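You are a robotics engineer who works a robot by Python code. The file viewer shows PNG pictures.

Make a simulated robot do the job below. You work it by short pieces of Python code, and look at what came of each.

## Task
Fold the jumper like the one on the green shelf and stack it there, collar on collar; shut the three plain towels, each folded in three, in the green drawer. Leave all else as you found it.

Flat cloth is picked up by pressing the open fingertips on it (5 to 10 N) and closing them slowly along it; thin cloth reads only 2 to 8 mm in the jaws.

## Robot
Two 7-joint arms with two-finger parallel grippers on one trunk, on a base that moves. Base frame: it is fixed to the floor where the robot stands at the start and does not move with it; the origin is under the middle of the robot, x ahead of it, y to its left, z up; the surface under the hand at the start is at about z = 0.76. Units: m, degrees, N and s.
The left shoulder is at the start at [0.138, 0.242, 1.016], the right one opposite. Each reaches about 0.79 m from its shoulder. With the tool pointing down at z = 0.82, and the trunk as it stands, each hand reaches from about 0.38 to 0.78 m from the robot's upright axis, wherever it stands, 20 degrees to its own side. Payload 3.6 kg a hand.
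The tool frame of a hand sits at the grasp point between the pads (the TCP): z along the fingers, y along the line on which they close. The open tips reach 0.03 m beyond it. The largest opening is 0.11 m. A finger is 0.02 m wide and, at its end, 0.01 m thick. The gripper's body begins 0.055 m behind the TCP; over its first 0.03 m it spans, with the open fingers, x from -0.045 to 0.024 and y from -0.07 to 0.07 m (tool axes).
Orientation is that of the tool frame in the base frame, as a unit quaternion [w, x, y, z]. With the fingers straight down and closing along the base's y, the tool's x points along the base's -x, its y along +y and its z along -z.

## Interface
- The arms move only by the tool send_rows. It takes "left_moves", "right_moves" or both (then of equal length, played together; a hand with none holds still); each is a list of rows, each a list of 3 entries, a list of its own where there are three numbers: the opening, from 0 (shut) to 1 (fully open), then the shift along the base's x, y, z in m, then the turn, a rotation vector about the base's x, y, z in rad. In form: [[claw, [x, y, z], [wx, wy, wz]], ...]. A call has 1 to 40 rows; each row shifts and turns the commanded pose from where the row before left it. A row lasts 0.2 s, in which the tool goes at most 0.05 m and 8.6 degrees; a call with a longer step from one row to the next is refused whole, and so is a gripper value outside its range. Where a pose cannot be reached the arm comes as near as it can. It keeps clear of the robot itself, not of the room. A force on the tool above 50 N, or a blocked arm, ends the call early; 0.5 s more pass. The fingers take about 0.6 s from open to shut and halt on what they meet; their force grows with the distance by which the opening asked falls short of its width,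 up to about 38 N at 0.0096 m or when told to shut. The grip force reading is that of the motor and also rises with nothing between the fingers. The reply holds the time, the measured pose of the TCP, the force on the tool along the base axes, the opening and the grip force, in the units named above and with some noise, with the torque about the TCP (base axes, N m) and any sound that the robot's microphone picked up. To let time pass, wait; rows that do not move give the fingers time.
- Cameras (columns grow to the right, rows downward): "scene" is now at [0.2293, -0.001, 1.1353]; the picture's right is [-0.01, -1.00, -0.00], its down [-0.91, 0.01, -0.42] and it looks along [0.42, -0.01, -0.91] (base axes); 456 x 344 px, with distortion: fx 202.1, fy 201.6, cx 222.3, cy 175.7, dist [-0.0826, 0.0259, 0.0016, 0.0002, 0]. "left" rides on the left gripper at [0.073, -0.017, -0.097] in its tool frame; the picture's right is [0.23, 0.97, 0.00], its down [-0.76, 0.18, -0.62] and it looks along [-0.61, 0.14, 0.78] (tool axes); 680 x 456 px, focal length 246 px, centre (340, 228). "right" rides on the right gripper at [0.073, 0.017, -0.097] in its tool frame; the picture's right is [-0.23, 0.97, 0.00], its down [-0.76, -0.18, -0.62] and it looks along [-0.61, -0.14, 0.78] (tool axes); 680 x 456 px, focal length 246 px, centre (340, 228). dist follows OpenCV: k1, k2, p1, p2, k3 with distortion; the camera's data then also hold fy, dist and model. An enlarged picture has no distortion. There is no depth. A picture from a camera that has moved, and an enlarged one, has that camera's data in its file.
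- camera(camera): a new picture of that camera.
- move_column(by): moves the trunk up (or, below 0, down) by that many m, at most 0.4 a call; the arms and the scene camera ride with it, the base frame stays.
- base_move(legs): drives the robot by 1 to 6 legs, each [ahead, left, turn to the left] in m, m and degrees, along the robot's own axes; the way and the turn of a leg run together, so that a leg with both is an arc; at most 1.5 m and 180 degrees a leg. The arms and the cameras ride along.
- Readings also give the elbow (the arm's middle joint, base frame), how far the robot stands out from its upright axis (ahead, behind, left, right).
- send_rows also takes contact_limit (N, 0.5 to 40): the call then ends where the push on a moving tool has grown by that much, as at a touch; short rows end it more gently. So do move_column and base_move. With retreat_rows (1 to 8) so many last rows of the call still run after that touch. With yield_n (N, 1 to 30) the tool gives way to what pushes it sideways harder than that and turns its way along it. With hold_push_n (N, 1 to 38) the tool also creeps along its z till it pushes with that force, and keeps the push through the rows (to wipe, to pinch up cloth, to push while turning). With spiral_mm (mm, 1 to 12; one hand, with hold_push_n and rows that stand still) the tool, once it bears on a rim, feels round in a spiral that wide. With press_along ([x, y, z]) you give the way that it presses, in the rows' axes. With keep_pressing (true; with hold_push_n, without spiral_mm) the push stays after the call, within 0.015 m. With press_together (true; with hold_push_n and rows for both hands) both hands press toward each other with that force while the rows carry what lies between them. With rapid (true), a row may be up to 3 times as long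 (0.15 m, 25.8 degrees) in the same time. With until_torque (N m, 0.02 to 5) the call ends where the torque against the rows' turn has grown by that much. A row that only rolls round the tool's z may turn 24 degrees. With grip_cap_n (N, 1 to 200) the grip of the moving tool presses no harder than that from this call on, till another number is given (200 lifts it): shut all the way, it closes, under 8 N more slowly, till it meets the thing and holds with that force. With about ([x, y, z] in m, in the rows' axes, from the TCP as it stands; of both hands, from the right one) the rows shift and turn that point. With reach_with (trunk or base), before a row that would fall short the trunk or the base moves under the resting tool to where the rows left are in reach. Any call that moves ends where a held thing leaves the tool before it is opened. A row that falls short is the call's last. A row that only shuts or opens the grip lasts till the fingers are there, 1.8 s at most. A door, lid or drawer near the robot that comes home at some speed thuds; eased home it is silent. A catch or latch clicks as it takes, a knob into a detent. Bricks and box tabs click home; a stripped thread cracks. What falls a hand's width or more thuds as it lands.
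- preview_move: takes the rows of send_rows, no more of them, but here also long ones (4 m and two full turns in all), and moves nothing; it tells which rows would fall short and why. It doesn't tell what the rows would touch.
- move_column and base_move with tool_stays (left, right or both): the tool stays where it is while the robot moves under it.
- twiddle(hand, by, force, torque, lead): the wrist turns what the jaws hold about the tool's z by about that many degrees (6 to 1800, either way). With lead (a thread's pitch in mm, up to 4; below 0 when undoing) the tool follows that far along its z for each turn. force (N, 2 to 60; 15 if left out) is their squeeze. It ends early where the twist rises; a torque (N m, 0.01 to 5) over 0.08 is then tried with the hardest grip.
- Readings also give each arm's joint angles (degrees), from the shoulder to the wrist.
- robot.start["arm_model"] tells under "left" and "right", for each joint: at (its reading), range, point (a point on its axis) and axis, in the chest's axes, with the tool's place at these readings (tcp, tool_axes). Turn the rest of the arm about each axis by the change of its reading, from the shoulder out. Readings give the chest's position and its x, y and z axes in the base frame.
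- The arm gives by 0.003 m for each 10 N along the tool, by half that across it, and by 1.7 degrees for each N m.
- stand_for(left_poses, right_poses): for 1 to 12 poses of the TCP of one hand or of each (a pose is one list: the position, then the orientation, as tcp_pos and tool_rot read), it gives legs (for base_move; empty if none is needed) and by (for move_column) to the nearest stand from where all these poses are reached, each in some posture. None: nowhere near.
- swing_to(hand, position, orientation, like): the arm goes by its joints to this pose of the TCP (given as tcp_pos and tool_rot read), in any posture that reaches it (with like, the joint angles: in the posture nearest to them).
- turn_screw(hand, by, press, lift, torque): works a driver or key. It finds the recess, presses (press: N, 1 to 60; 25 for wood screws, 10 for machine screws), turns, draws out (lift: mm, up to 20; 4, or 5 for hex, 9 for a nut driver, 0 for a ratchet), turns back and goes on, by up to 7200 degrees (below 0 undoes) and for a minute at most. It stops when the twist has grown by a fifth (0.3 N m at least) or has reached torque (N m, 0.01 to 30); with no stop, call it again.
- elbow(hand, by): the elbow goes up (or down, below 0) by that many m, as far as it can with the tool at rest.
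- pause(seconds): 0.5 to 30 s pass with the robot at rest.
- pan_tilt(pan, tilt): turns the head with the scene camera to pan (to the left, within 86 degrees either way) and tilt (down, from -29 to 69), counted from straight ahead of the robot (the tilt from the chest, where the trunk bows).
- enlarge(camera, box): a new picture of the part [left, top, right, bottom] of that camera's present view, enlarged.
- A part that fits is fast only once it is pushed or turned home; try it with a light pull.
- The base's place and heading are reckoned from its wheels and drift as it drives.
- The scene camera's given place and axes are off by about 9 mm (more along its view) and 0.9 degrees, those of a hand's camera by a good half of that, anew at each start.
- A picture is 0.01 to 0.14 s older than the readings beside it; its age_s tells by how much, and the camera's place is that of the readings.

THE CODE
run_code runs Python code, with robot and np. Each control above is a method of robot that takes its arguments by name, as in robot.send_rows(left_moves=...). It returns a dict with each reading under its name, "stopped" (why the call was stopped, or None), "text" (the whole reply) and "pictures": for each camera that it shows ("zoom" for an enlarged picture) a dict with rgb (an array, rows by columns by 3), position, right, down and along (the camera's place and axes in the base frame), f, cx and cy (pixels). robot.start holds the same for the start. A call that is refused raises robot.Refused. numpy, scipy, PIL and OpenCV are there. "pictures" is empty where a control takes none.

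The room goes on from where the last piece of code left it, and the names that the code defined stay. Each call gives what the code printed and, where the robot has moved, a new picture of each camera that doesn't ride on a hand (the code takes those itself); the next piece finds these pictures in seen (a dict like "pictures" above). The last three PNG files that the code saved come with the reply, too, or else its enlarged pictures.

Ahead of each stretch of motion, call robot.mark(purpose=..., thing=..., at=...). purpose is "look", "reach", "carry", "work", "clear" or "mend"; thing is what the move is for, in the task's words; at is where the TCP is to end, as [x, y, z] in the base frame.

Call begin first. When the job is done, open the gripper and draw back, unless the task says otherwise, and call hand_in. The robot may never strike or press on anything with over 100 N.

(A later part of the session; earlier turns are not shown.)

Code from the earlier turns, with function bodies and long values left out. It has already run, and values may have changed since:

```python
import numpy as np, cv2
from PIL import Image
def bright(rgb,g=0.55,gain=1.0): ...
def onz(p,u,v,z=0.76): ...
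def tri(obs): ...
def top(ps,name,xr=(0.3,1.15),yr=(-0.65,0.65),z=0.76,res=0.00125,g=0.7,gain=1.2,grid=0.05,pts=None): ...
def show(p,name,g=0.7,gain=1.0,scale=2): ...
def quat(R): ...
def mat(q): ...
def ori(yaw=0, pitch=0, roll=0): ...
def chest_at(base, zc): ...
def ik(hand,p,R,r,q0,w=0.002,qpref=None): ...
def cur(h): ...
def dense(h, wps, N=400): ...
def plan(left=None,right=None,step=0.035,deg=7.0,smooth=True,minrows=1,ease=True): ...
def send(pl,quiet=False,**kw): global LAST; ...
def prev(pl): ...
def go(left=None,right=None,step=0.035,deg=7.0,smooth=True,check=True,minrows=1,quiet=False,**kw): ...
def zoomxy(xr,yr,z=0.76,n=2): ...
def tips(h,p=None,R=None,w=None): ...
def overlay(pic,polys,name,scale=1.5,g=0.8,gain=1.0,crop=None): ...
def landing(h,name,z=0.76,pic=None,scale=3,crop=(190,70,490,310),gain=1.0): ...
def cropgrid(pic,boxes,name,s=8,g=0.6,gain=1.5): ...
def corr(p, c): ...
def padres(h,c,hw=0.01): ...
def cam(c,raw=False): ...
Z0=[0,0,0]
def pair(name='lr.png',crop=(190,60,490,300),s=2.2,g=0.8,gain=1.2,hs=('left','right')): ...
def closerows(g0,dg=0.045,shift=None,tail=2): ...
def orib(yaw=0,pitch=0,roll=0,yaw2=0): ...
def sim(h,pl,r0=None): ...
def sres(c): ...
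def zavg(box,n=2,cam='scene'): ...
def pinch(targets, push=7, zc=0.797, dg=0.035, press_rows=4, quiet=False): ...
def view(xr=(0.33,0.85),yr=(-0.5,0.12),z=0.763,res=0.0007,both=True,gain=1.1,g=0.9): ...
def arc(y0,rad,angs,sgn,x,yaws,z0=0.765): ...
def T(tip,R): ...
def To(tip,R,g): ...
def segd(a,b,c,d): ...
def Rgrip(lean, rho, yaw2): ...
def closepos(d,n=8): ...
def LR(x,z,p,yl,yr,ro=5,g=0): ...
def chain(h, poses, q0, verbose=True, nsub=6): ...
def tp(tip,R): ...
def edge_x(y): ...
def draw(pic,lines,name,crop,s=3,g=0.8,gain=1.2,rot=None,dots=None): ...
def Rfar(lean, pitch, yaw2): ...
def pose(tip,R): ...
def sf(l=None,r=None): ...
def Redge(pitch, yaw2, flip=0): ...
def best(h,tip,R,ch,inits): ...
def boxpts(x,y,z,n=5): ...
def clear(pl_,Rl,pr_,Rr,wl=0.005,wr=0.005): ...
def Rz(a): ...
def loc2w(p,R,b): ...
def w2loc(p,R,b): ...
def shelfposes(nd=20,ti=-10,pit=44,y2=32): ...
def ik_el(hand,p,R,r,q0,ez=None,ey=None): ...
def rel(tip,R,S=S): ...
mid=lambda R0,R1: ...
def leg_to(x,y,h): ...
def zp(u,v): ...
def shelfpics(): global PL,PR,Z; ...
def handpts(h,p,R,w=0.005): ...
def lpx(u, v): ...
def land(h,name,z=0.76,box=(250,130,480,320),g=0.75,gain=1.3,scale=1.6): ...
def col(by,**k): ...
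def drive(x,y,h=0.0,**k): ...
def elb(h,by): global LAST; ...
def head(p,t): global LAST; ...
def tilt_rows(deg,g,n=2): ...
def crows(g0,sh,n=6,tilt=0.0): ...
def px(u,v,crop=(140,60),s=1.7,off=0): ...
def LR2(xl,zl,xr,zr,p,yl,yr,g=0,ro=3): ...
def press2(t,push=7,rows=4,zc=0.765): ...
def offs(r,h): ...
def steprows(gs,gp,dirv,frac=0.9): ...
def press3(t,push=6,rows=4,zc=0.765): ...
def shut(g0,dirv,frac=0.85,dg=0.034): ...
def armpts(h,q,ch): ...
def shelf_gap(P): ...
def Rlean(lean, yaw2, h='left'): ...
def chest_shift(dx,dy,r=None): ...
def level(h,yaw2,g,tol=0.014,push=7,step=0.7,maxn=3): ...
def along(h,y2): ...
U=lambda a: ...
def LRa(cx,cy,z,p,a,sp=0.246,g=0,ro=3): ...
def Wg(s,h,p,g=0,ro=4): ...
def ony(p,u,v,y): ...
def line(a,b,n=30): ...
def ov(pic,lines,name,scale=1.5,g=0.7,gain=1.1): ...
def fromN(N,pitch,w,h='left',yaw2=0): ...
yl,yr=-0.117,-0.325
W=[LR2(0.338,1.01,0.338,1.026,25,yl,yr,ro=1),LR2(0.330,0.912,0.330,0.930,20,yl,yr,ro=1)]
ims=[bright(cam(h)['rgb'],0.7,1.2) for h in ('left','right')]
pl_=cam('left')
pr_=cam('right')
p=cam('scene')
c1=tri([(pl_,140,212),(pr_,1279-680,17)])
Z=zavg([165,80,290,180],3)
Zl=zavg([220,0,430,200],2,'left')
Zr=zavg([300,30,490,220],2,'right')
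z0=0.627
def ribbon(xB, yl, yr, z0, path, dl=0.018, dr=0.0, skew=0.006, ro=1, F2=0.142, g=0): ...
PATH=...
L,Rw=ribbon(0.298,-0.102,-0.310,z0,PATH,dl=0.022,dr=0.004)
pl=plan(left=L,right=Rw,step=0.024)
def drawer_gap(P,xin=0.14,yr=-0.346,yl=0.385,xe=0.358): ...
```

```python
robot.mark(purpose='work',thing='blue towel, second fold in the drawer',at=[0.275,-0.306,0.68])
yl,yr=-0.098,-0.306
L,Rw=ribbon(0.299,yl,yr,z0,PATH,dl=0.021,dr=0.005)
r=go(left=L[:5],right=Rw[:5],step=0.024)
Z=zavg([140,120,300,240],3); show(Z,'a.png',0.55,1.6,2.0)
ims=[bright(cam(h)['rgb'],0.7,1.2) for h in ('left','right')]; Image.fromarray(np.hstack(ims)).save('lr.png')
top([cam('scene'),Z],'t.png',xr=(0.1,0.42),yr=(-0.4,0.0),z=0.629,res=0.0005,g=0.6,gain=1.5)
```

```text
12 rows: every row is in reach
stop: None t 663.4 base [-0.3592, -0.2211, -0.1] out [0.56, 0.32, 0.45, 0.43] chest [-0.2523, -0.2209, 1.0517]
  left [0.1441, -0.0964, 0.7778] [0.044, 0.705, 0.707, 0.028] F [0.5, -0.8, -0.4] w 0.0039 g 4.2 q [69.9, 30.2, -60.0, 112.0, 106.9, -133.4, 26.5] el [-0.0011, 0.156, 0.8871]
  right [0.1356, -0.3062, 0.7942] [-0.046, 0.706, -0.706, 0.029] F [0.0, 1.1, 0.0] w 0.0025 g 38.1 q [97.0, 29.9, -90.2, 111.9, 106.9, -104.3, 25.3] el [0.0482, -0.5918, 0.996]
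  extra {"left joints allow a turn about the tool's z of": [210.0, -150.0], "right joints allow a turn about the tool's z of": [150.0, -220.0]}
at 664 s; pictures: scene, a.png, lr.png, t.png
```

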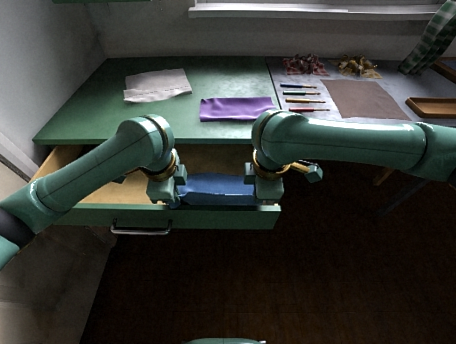

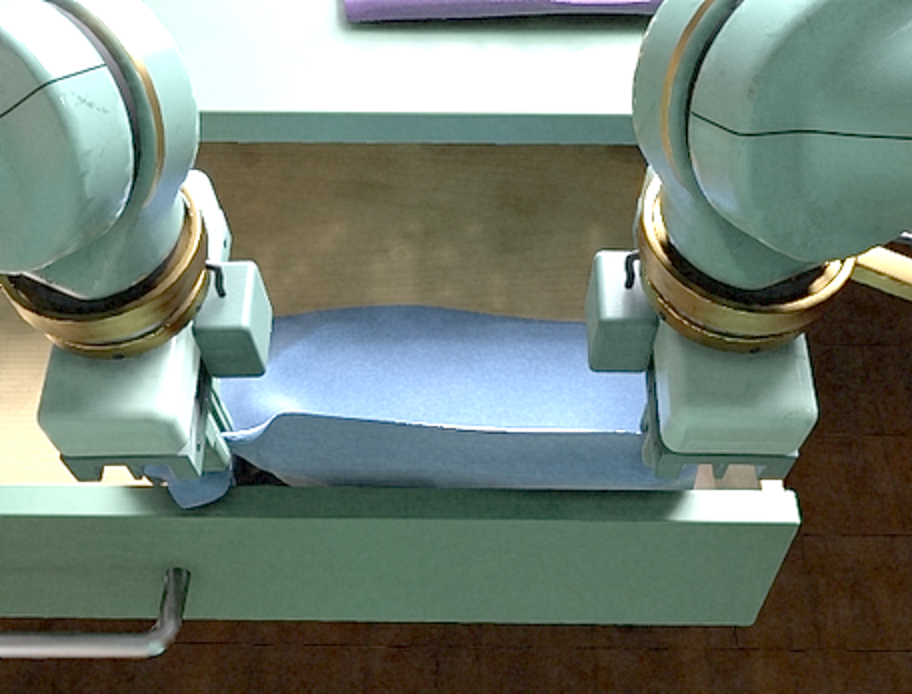

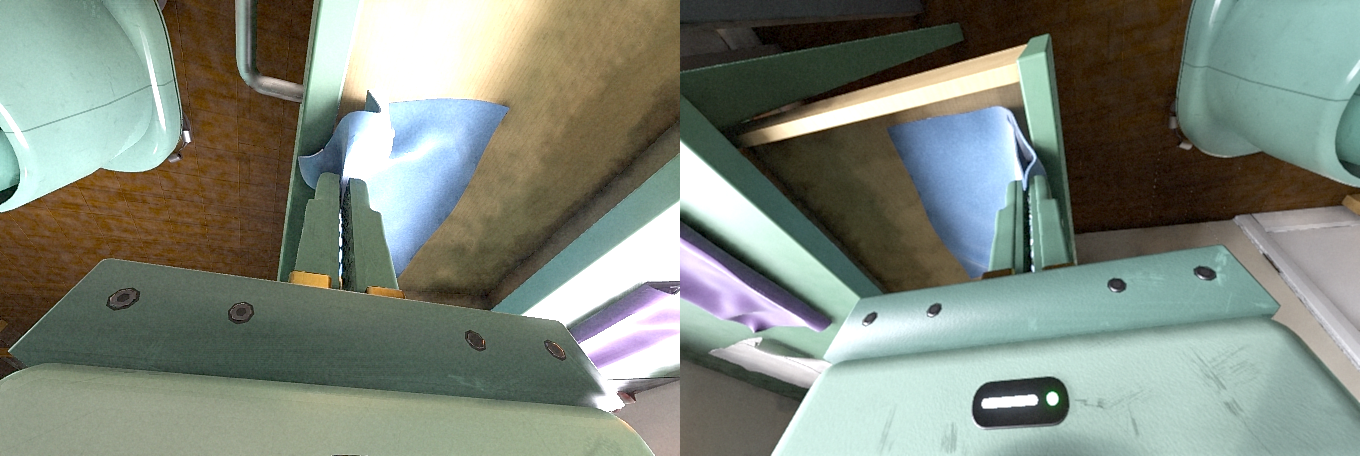

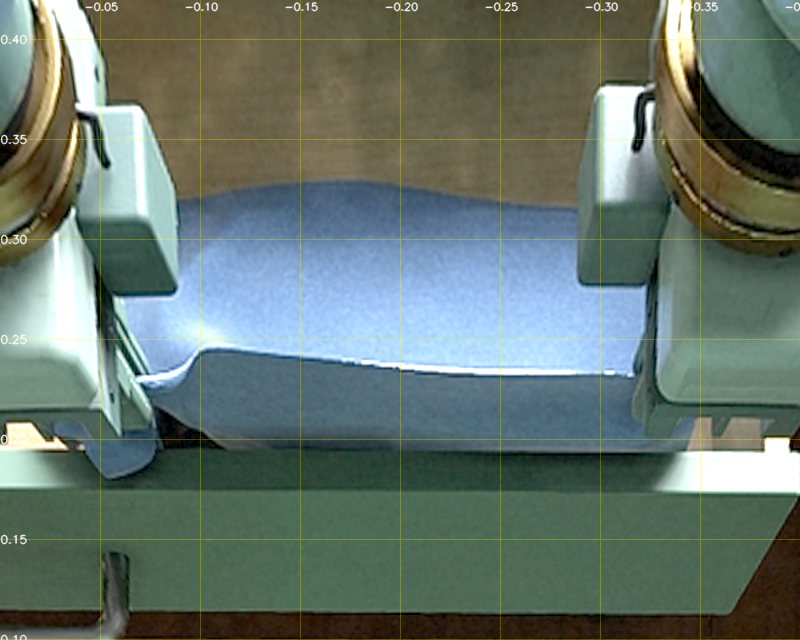

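```python
pl_=cam('left'); pr_=cam('right'); print(onz(pl_,509,107,0.628),onz(pr_,888-680,128,0.628))
PATH2=[(-0.160,0.142,6),(-0.140,0.131,6),(-0.106,0.108,8),(-0.053,0.064,12),(-0.015,0.025,16)]
L,Rw=ribbon(0.316,yl,yr,z0,PATH2,dl=0.021,dr=0.005,skew=0.004); L=L[1:]; Rw=Rw[1:]
for a,b in list(zip(L,Rw)): print((a[0]+0.03*a[1][:,2]),(b[0]+0.03*b[1][:,2]),drawer_gap(handpts('left',a[0],a[1])),drawer_gap(handpts('right',b[0],b[1])))
r=go(left=L,right=Rw,step=0.02)
Z=zavg([140,120,300,240],3); show(Z,'a.png',0.55,1.6,2.0)
pair('lr.png',crop=(150,40,530,300),s=1.8,g=0.7,gain=1.2)
top([cam('scene'),Z],'t.png',xr=(0.1,0.42),yr=(-0.4,0.0),z=0.635,res=0.0005,g=0.6,gain=1.5)
```

```text
[ 0.314 -0.053  0.628] [ 0.306 -0.329  0.628]
[ 0.18  -0.098  0.737] [ 0.176 -0.306  0.753] [0.026, 0.227, 0.136, 0.108] [0.03, 0.042, 0.148, 0.124]
[ 0.207 -0.098  0.715] [ 0.208 -0.306  0.73 ] [0.04, 0.218, 0.105, 0.086] [0.048, 0.031, 0.112, 0.101]
[ 0.25  -0.098  0.679] [ 0.259 -0.306  0.688] [0.029, 0.207, 0.059, 0.049] [0.042, 0.027, 0.055, 0.058]
[ 0.284 -0.098  0.648] [ 0.296 -0.306  0.651] [0.047, 0.203, 0.03, 0.017] [0.059, 0.014, 0.018, 0.02]
11 rows: every row is in reach
stop: None t 666.5 base [-0.3592, -0.2211, -0.1] out [0.69, 0.32, 0.38, 0.37] chest [-0.2522, -0.2209, 1.0515]
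  left [0.2765, -0.0985, 0.6772] [0.103, 0.701, 0.699, 0.093] F [-0.2, -1.2, -0.1] w 0.0039 g 4.3 q [63.6, 16.4, -53.3, 76.5, 65.8, -101.6, -15.5] el [-0.001, 0.087, 0.8481]
  right [0.2881, -0.3069, 0.68] [0.102, -0.7, 0.701, -0.092] F [0.0, 1.4, 0.2] w 0.0025 g 38.1 q [83.5, 16.4, -86.0, 69.5, 80.5, -83.2, -8.3] el [0.0499, -0.522, 0.9252]
  extra {"left joints allow a turn about the tool's z of": [160.0, -220.0], "right joints allow a turn about the tool's z of": [180.0, -160.0]}
at 667 s; pictures: scene, a.png, lr.png, t.png
```

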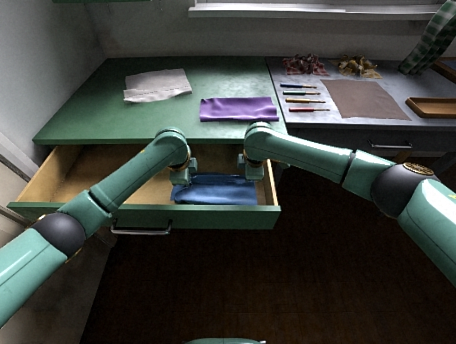

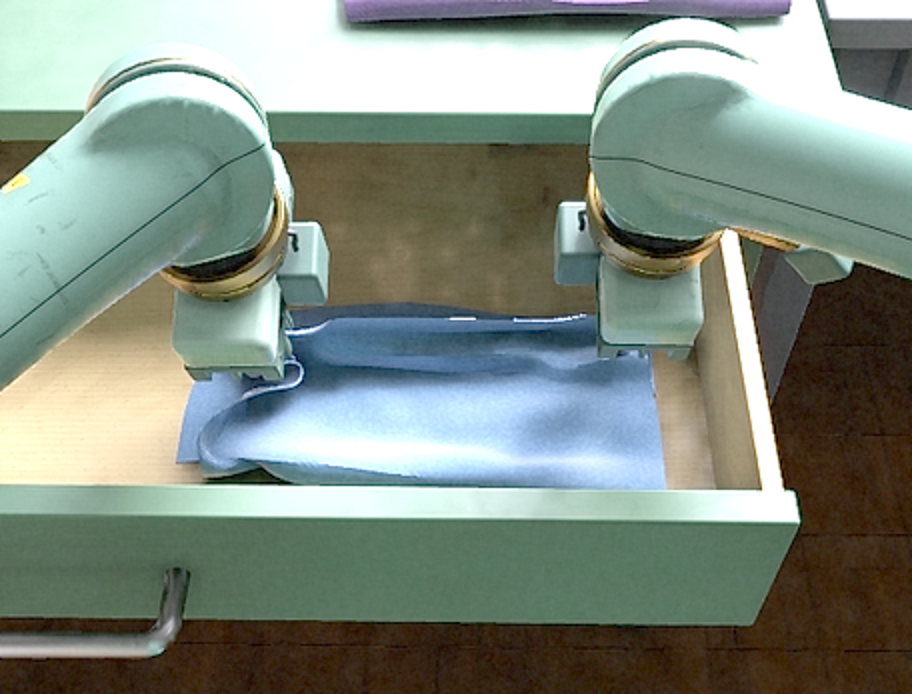

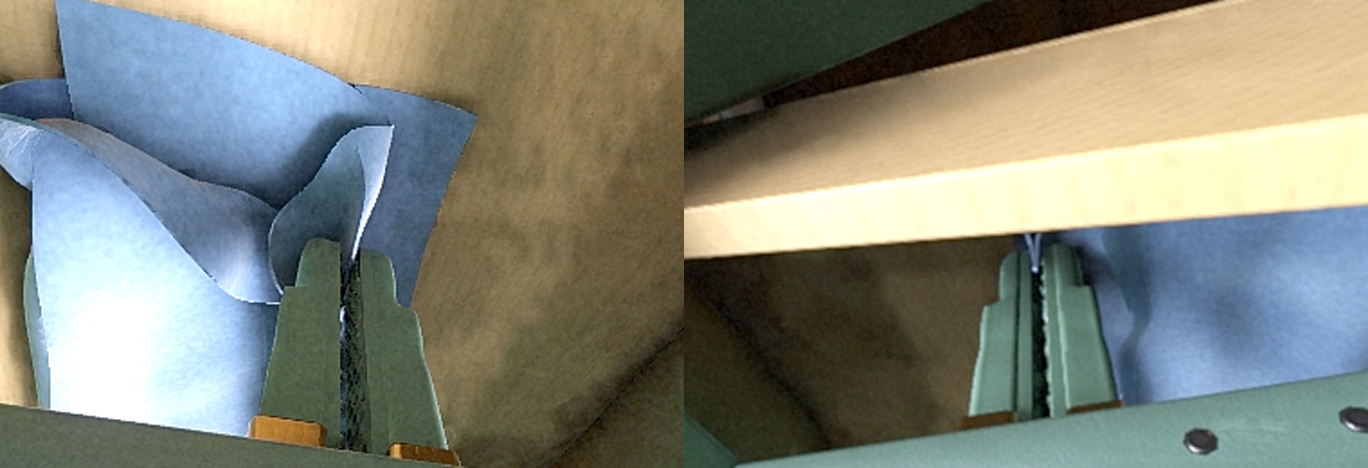

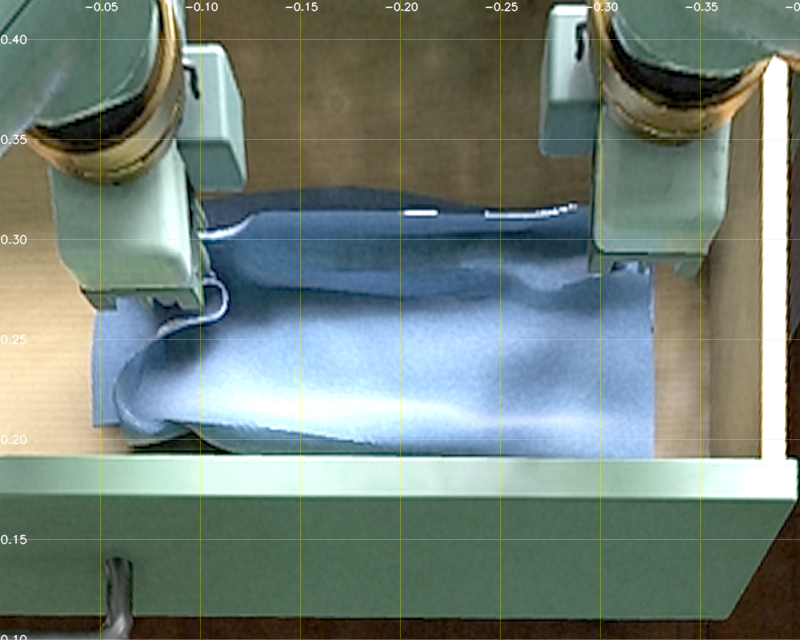

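```python
pl_=cam('left'); pr_=cam('right'); show(pl_,'l.png',0.65,1.2,1.6); show(pr_,'r.png',0.65,1.2,1.6)
top([pl_],'t.png',xr=(0.13,0.35),yr=(-0.25,-0.02),z=0.635,res=0.0003,g=0.7,gain=1.2,grid=0.02)
```

```text
at 667 s; pictures: l.png, r.png, t.png
```

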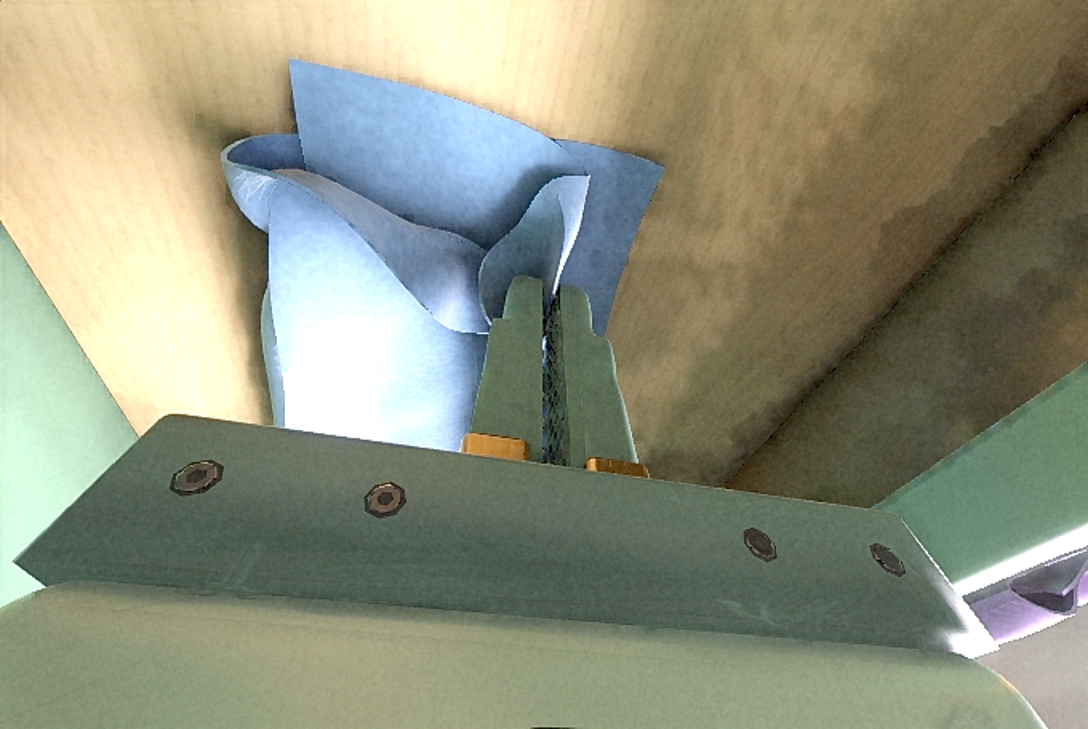

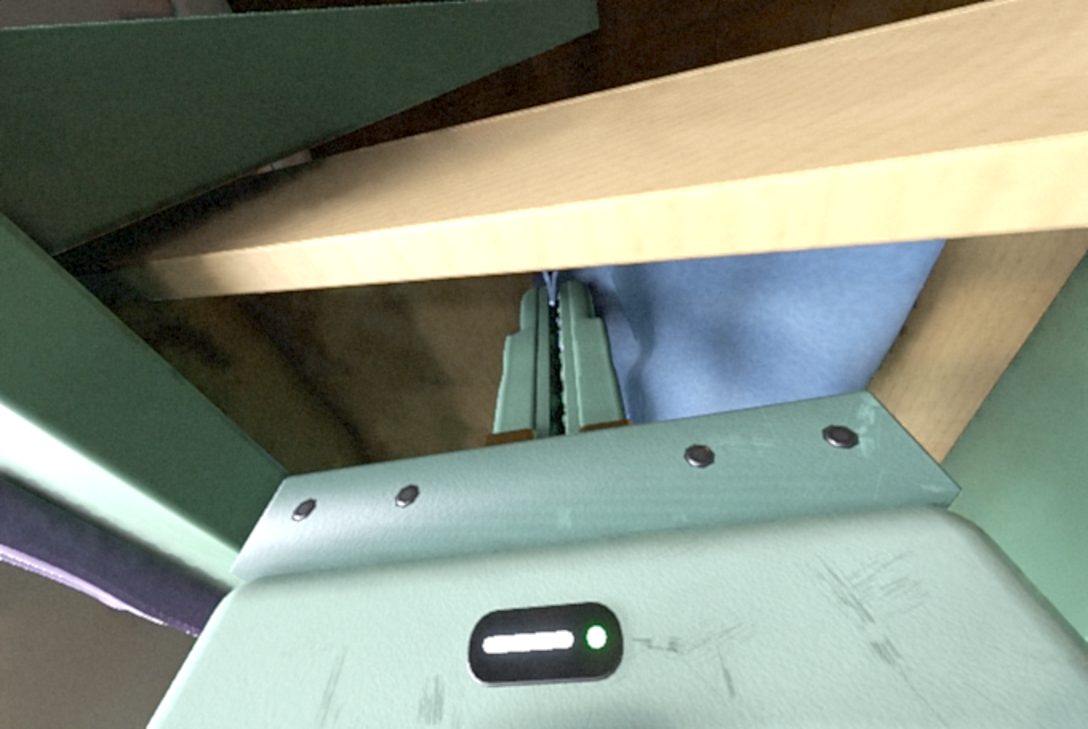

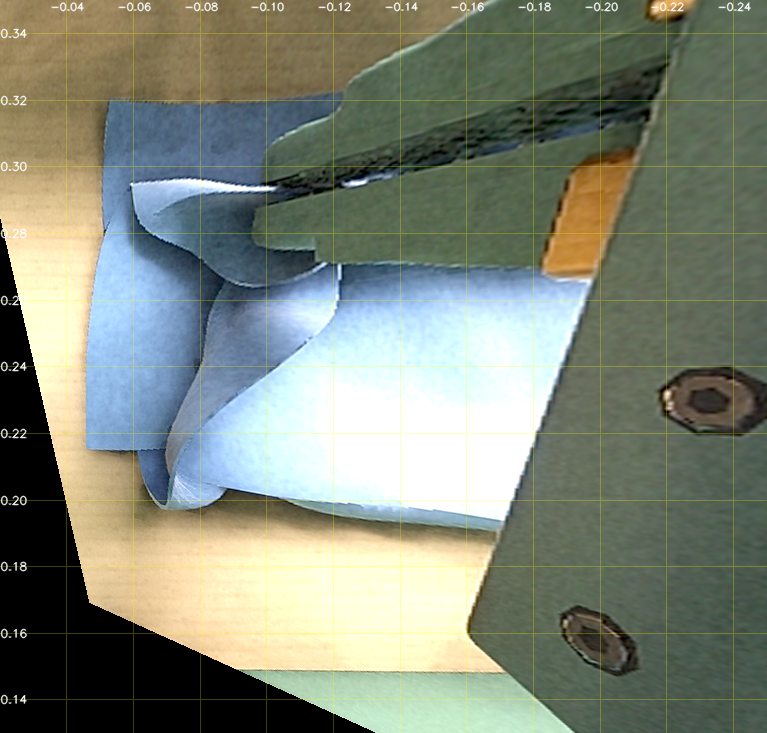

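```python
W1=[LR2(0.305,0.645,0.311,0.647,22,yl,yr+0.002,ro=0)]
W2=[LR2(0.321,0.647,0.322,0.649,27,yl+0.002,yr+0.002,g=0.2,ro=0),LR2(0.322,0.668,0.321,0.670,27,yl+0.004,yr+0.003,g=0.2,ro=0),LR2(0.29,0.735,0.29,0.735,15,yl+0.006,yr+0.004,g=0.22,ro=0)]
for a,b in W1+W2: print(drawer_gap(handpts('left',a[0],a[1],a[2]*0.11)),drawer_gap(handpts('right',b[0],b[1],b[2]*0.11)))
r=go(left=[w[0] for w in W1],right=[w[1] for w in W1],step=0.012,deg=4,quiet=True); print(r['left_wrist_force'],r['right_wrist_force'])
Z=zavg([140,120,300,240],2); show(Z,'a.png',0.55,1.6,2.0); show(cam('left'),'l.png',0.65,1.2,1.6)
```

```text
[0.051, 0.202, 0.02, 0.014] [0.057, 0.017, 0.014, 0.016]
[0.056, 0.204, 0.013, 0.01] [0.057, 0.014, 0.012, 0.012]
[0.064, 0.207, 0.02, 0.031] [0.064, 0.018, 0.022, 0.033]
[0.092, 0.228, 0.045, 0.102] [0.092, 0.035, 0.045, 0.102]
2 rows: every row is in reach
[-0.4, -1.0, 1.3] [0.1, 0.9, -0.1]
at 668 s; pictures: scene, a.png, l.png
```

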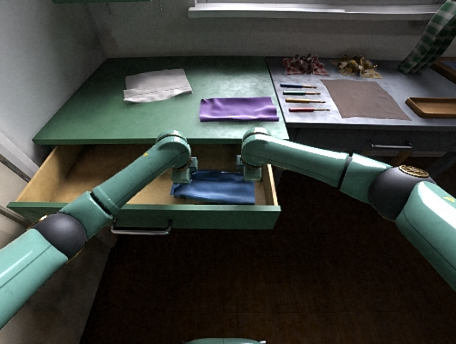

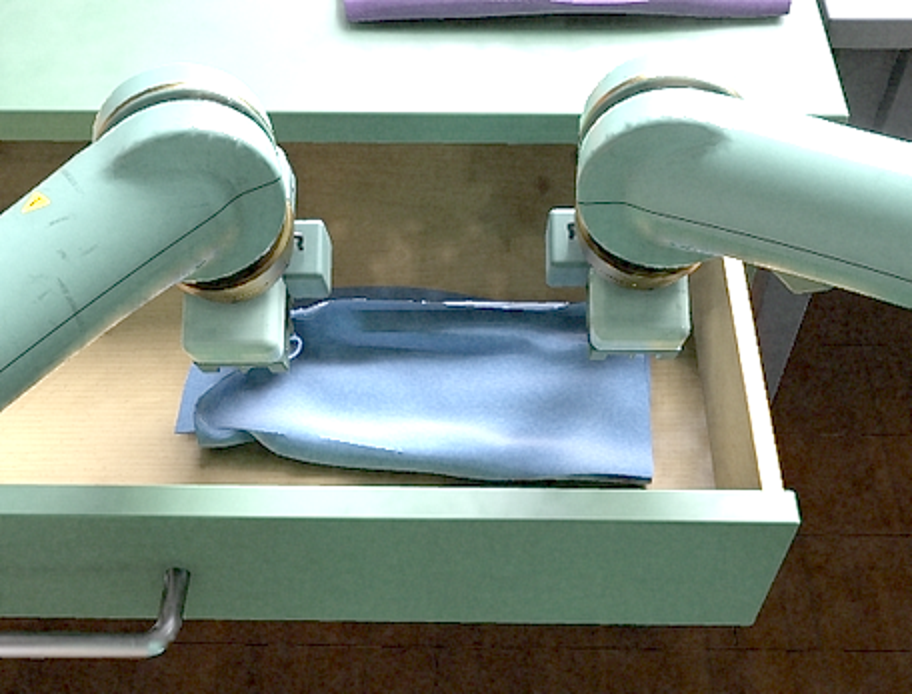

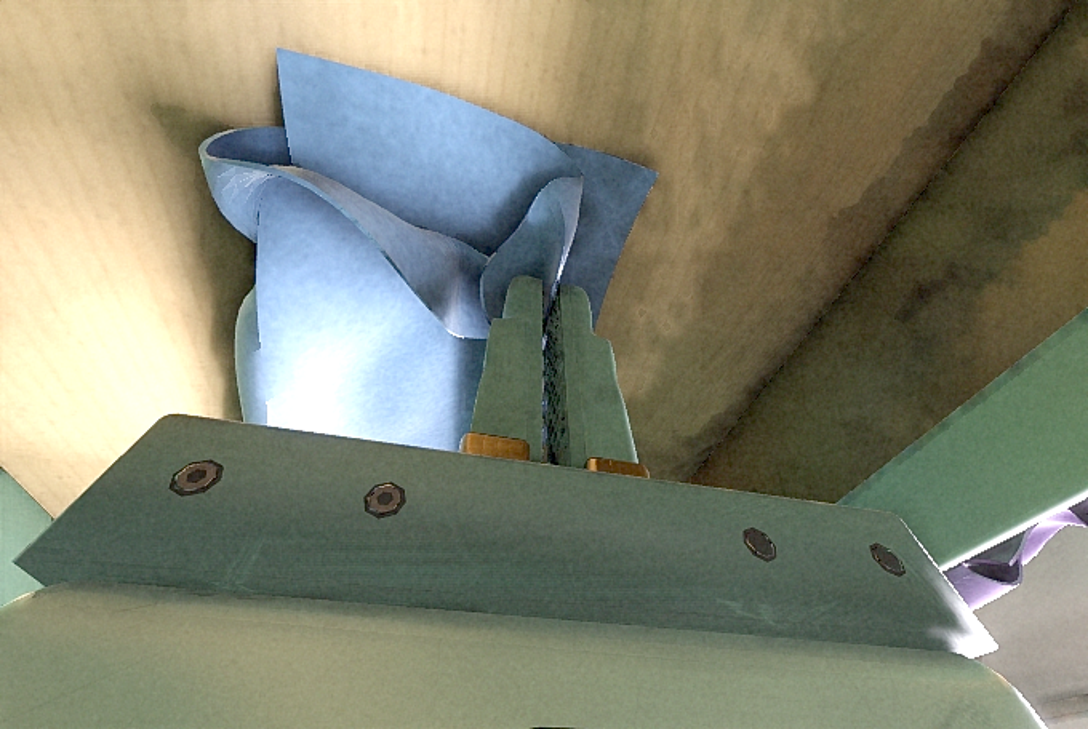

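```python
robot.mark(purpose='clear',thing='blue towel',at=[0.28,-0.095,0.765])
up=[0.0,0.0,0.002]
r=send({'left_moves':[[0.2,up,Z0],[0.2,up,Z0]],'right_moves':[[0.2,[0,0,0.001],Z0],[0.2,Z0,Z0]]},quiet=True)
W2=[LR2(0.322,0.651,0.322,0.651,27,yl+0.002,yr+0.002,g=0.2,ro=0),LR2(0.322,0.675,0.321,0.675,27,yl+0.004,yr+0.003,g=0.2,ro=0),LR2(0.30,0.715,0.30,0.715,20,yl+0.005,yr+0.004,g=0.22,ro=0)]
r=go(left=[w[0] for w in W2],right=[w[1] for w in W2],step=0.014,deg=4)
Z=zavg([140,120,300,240],2); show(Z,'a.png',0.55,1.6,2.0); show(cam('left'),'l.png',0.65,1.2,1.6); show(cam('right'),'r.png',0.65,1.2,1.6)
```

```text
8 rows: every row is in reach
stop: None t 671.5 base [-0.3592, -0.2211, -0.1] out [0.68, 0.32, 0.39, 0.38] chest [-0.252, -0.221, 1.0515]
  left [0.2897, -0.0933, 0.7436] [0.126, 0.695, 0.697, 0.125] F [0.2, -0.3, -0.5] w 0.0221 g 0.0 q [67.2, 17.9, -50.7, 83.4, 69.2, -110.4, -10.0] el [0.0111, 0.096, 0.8661]
  right [0.29, -0.3019, 0.7438] [0.123, -0.695, 0.698, -0.123] F [-0.1, 0.3, 0.0] w 0.0224 g 0.0 q [88.4, 18.9, -84.4, 79.0, 82.1, -91.3, 0.0] el [0.056, -0.5358, 0.9509]
  extra {"left joints allow a turn about the tool's z of": [160.0, -220.0], "right joints allow a turn about the tool's z of": [170.0, -170.0]}
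at 671 s; pictures: scene, a.png, l.png, r.png
```

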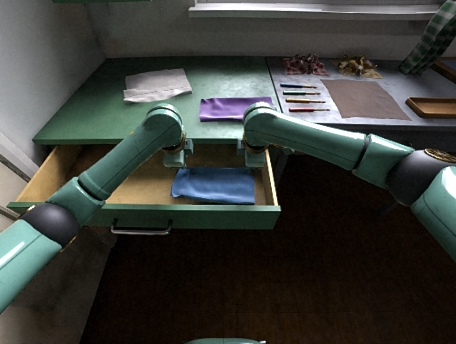

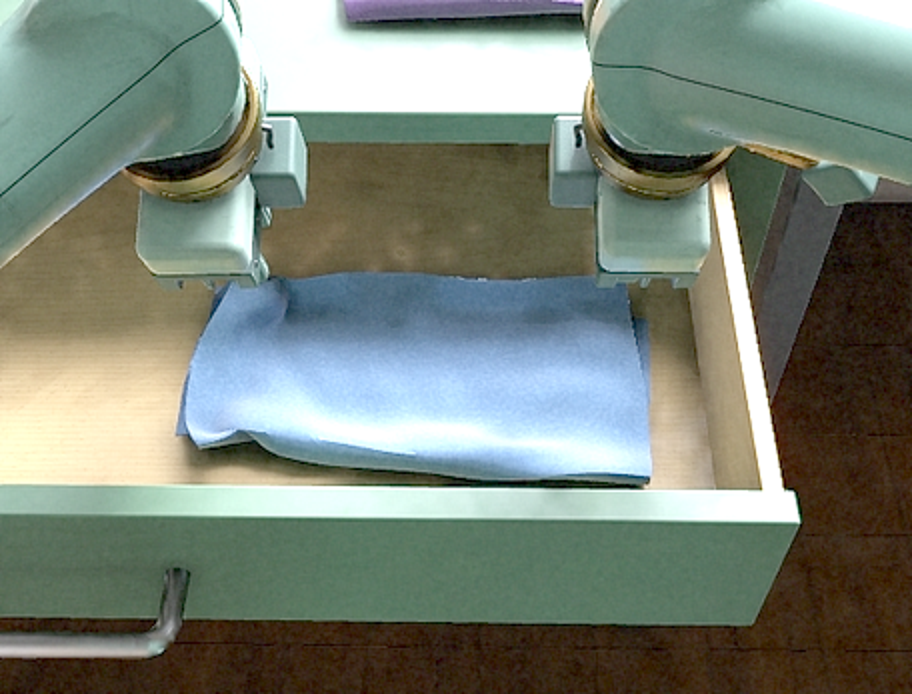

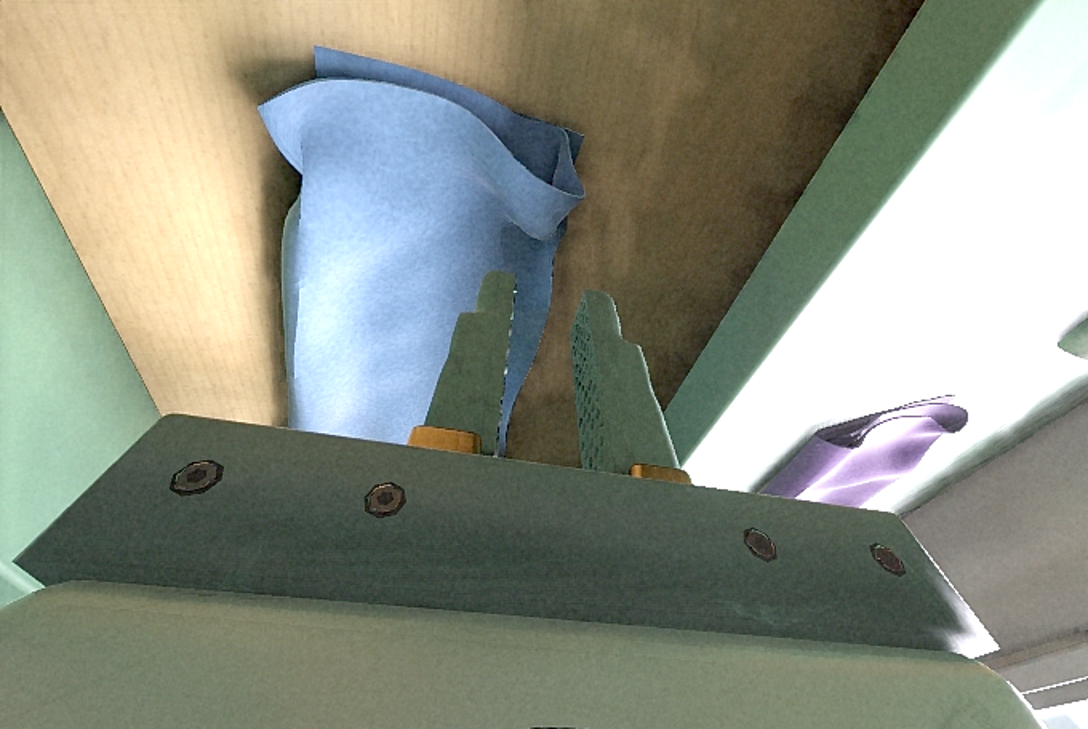

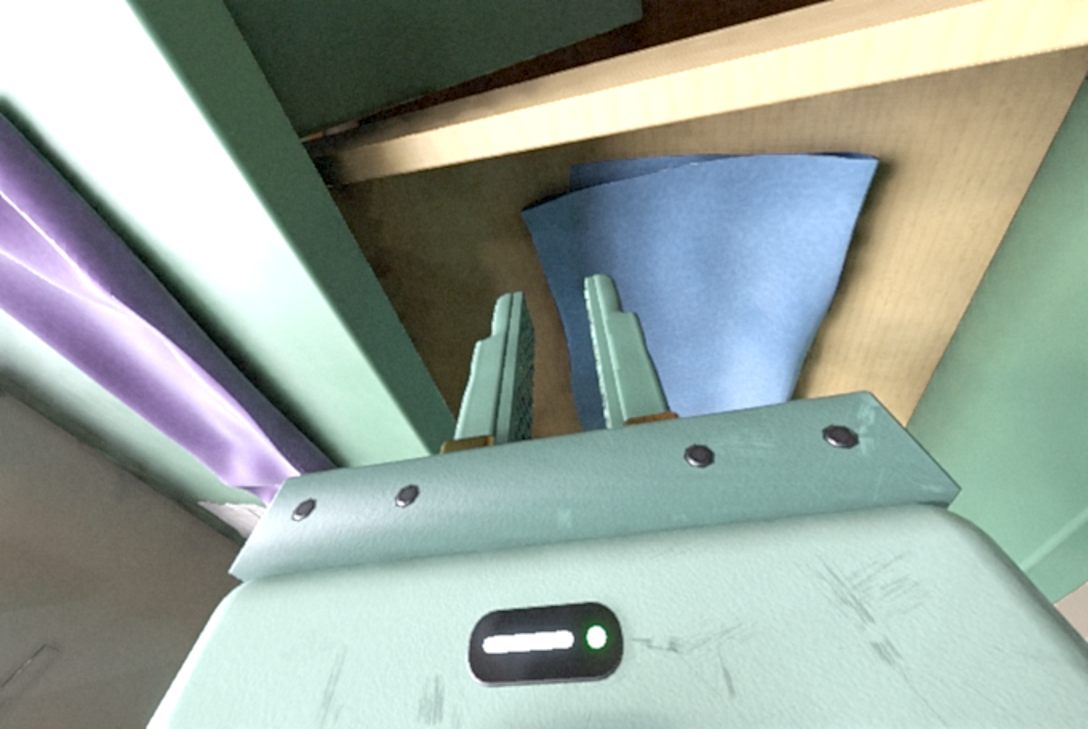

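```python
top([cam('scene'),Z],'b.png',xr=(0.12,0.42),yr=(-0.4,0.0),z=0.637,res=0.0005,g=0.6,gain=1.5)
robot.mark(purpose='reach',thing='grey towel, ends of its first fold',at=[0.588,0.15,0.79])
bx,by,_=LAST['robot x, y, heading']
r=go(left=[To([bx+0.665,by+0.095,0.825],orib(-90,3,0,1),0.25)],right=[To([bx+0.665,by-0.145,0.825],orib(90,3,0,1),0.25)],step=0.035,quiet=True)
r=drive(-0.068,-0.10,14)
view((0.5,0.95),(-0.2,0.3),0.765,0.0005,both=False,gain=1.2,g=0.8)
ims=[bright(cam(h)['rgb'],0.9,1.0) for h in ('left','right')]; Image.fromarray(np.hstack(ims)).save('lr.png')
```

```text
5 rows: every row is in reach
stop: None t 679.4 base [-0.0689, -0.0965, 14.2] out [0.72, 0.32, 0.33, 0.4] chest [0.0391, -0.0715, 1.0517]
  left [0.5548, 0.157, 0.8549] [0.016, 0.608, 0.794, 0.021] F [0.3, 0.2, -0.2] w 0.028 g 0.0 q [87.8, 6.2, -49.1, 60.6, 103.1, -139.0, 3.3] el [0.286, 0.253, 0.9611]
  right [0.6143, -0.0758, 0.8545] [-0.021, 0.792, -0.609, 0.015] F [0.0, 0.2, 0.2] w 0.0255 g 0.1 q [101.2, 20.8, -79.1, 65.8, 117.1, -114.3, -8.9] el [0.4291, -0.3079, 1.0212]
at 679 s; pictures: scene, b.png, t.png, lr.png
```

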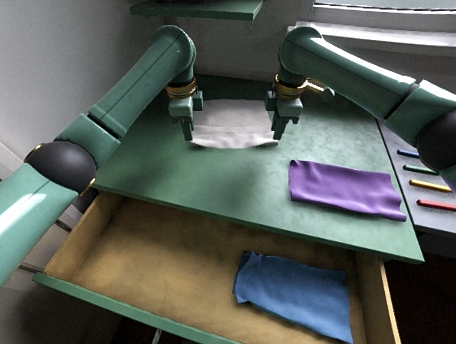

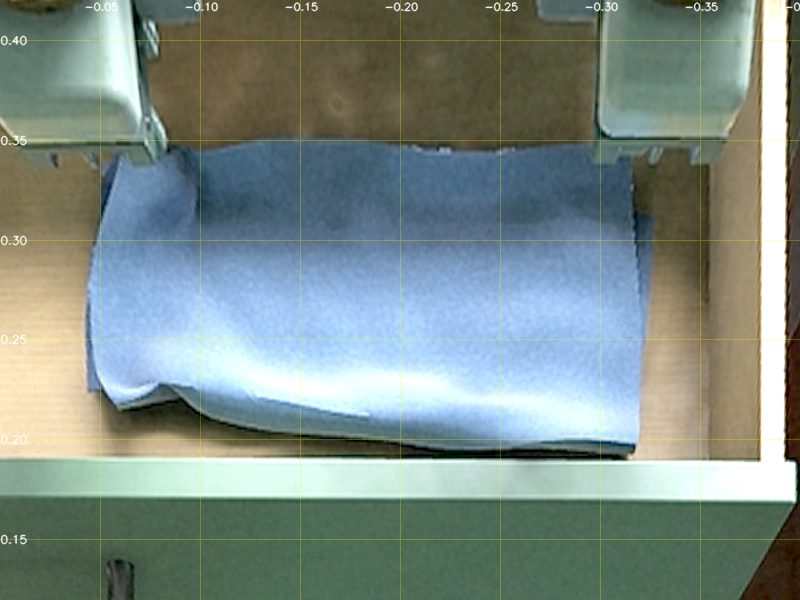

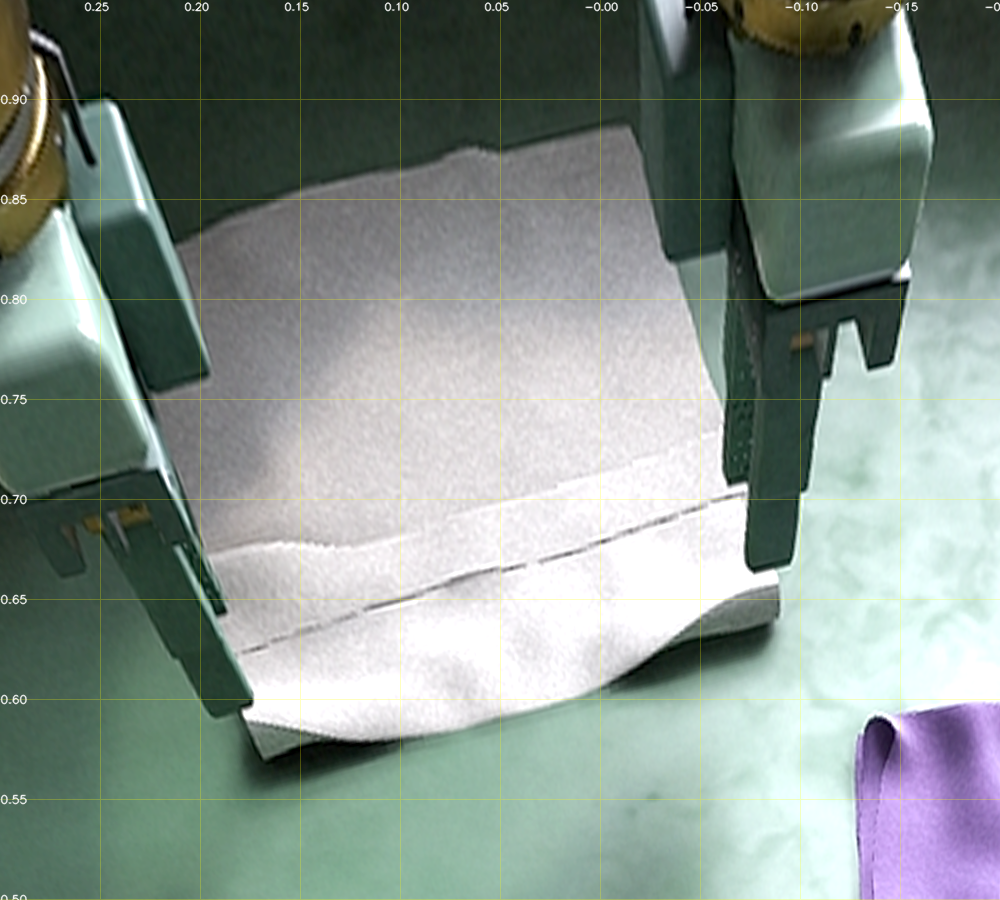

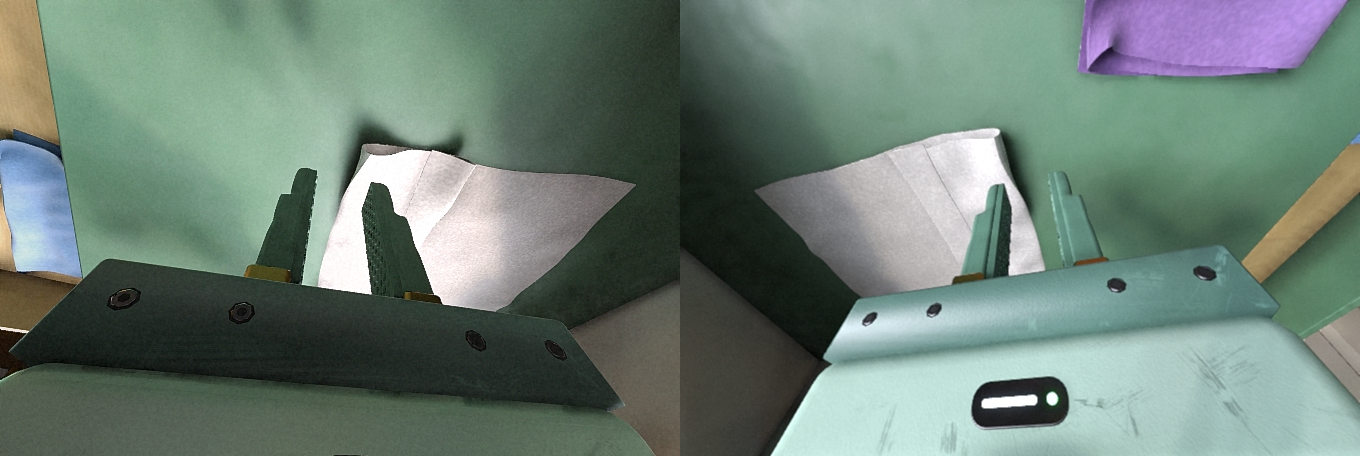

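```python
top([cam('left')],'l.png',xr=(0.53,0.69),yr=(0.07,0.23),res=0.00022,z=0.766,g=1.1,gain=0.9,grid=0.01)
top([cam('right')],'r.png',xr=(0.59,0.75),yr=(-0.14,0.02),res=0.00022,z=0.766,g=1.1,gain=0.9,grid=0.01)
```

```text
at 679 s; pictures: l.png, r.png
```

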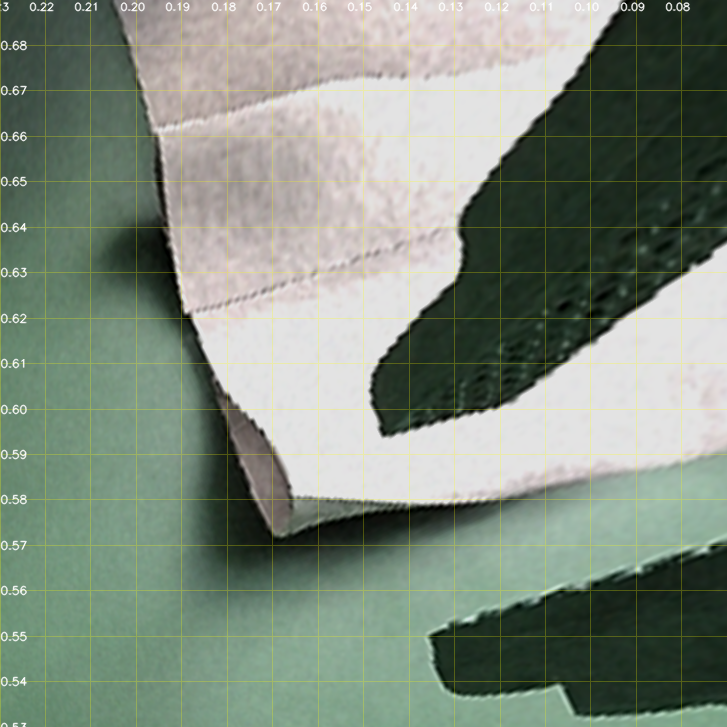

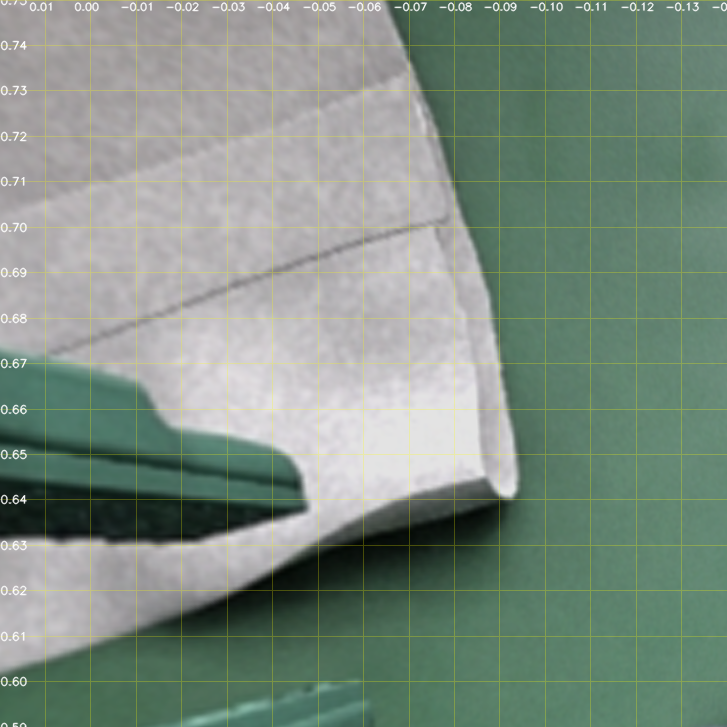

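```python
Rl=orib(-90,3.2,0,16); Rr=orib(90,3.0,0,14)
r=go(left=[To([0.575,0.156,0.802],Rl,0.25),To([0.583,0.157,0.786],Rl,0.25)],right=[To([0.636,-0.076,0.802],Rr,0.25),To([0.6435,-0.076,0.786],Rr,0.25)],step=0.022,quiet=True)
r=press3({'left':((0.5835,0.157),Rl,0.25),'right':((0.6440,-0.076),Rr,0.25)},push=6)
print(along('left',16),along('right',14),r['left_joint angles'],r['right_joint angles'])
pair('lr.png',crop=(230,130,450,290),s=2.8,g=1.1,gain=0.9)
```

```text
4 rows: every row is in reach
left [0.5827, 0.157, 0.7884] [-0.1, 0.5, 5.7] offset [0.009 0.011]
right [0.6433, -0.0762, 0.7888] [-0.8, -0.2, 4.8] offset [0.02  0.005]
0.012081280353129097 0.02031203490740313 [86.5, -0.3, -49.3, 42.4, 84.2, -118.7, -17.2] [95.1, 14.6, -77.7, 50.3, 106.9, -105.8, -21.7]
at 683 s; pictures: scene, lr.png
```

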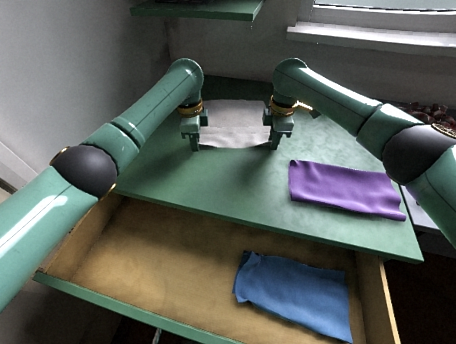

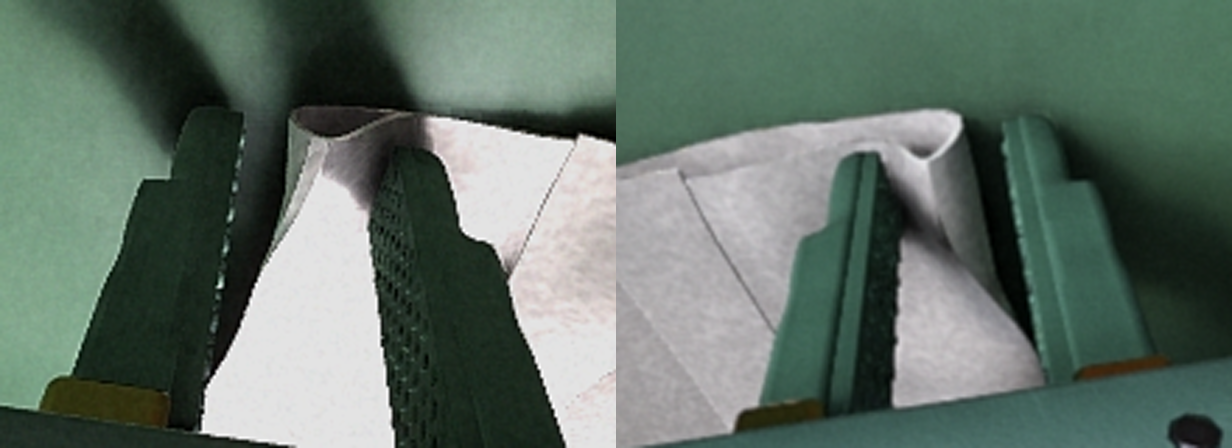

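```python
r=send({'left_moves':shut(0.25,U(16),0.75),'right_moves':shut(0.25,U(14),0.75)},hold_push_n=6)
pair('lr.png',crop=(230,130,450,290),s=2.8,g=1.1,gain=0.9)
```

```text
stop: None t 684.4 base [-0.069, -0.0966, 14.2] out [0.75, 0.32, 0.3, 0.36] chest [0.0378, -0.072, 1.0517]
  left [0.5895, 0.1588, 0.789] [0.017, 0.602, 0.798, 0.023] F [-1.0, -0.3, 5.0] w 0.0042 g 7.5 q [88.1, -1.7, -49.4, 37.7, 82.7, -115.8, -20.6] el [0.2961, 0.211, 0.9631]
  right [0.65, -0.0742, 0.7895] [-0.021, 0.789, -0.614, 0.019] F [-1.6, 0.0, 5.4] w 0.0042 g 5.8 q [95.4, 13.0, -77.3, 46.7, 106.1, -105.1, -24.1] el [0.4218, -0.267, 0.99]
  extra {'left_mean force': [-0.88, -0.5, 5.2], 'right_mean force': [-1.63, 0.0, 5.49], "left joints allow a turn about the tool's z of": [150.0, -190.0], "right joints allow a turn about the tool's z of": [200.0, -150.0]}
at 684 s; pictures: scene, lr.png
```

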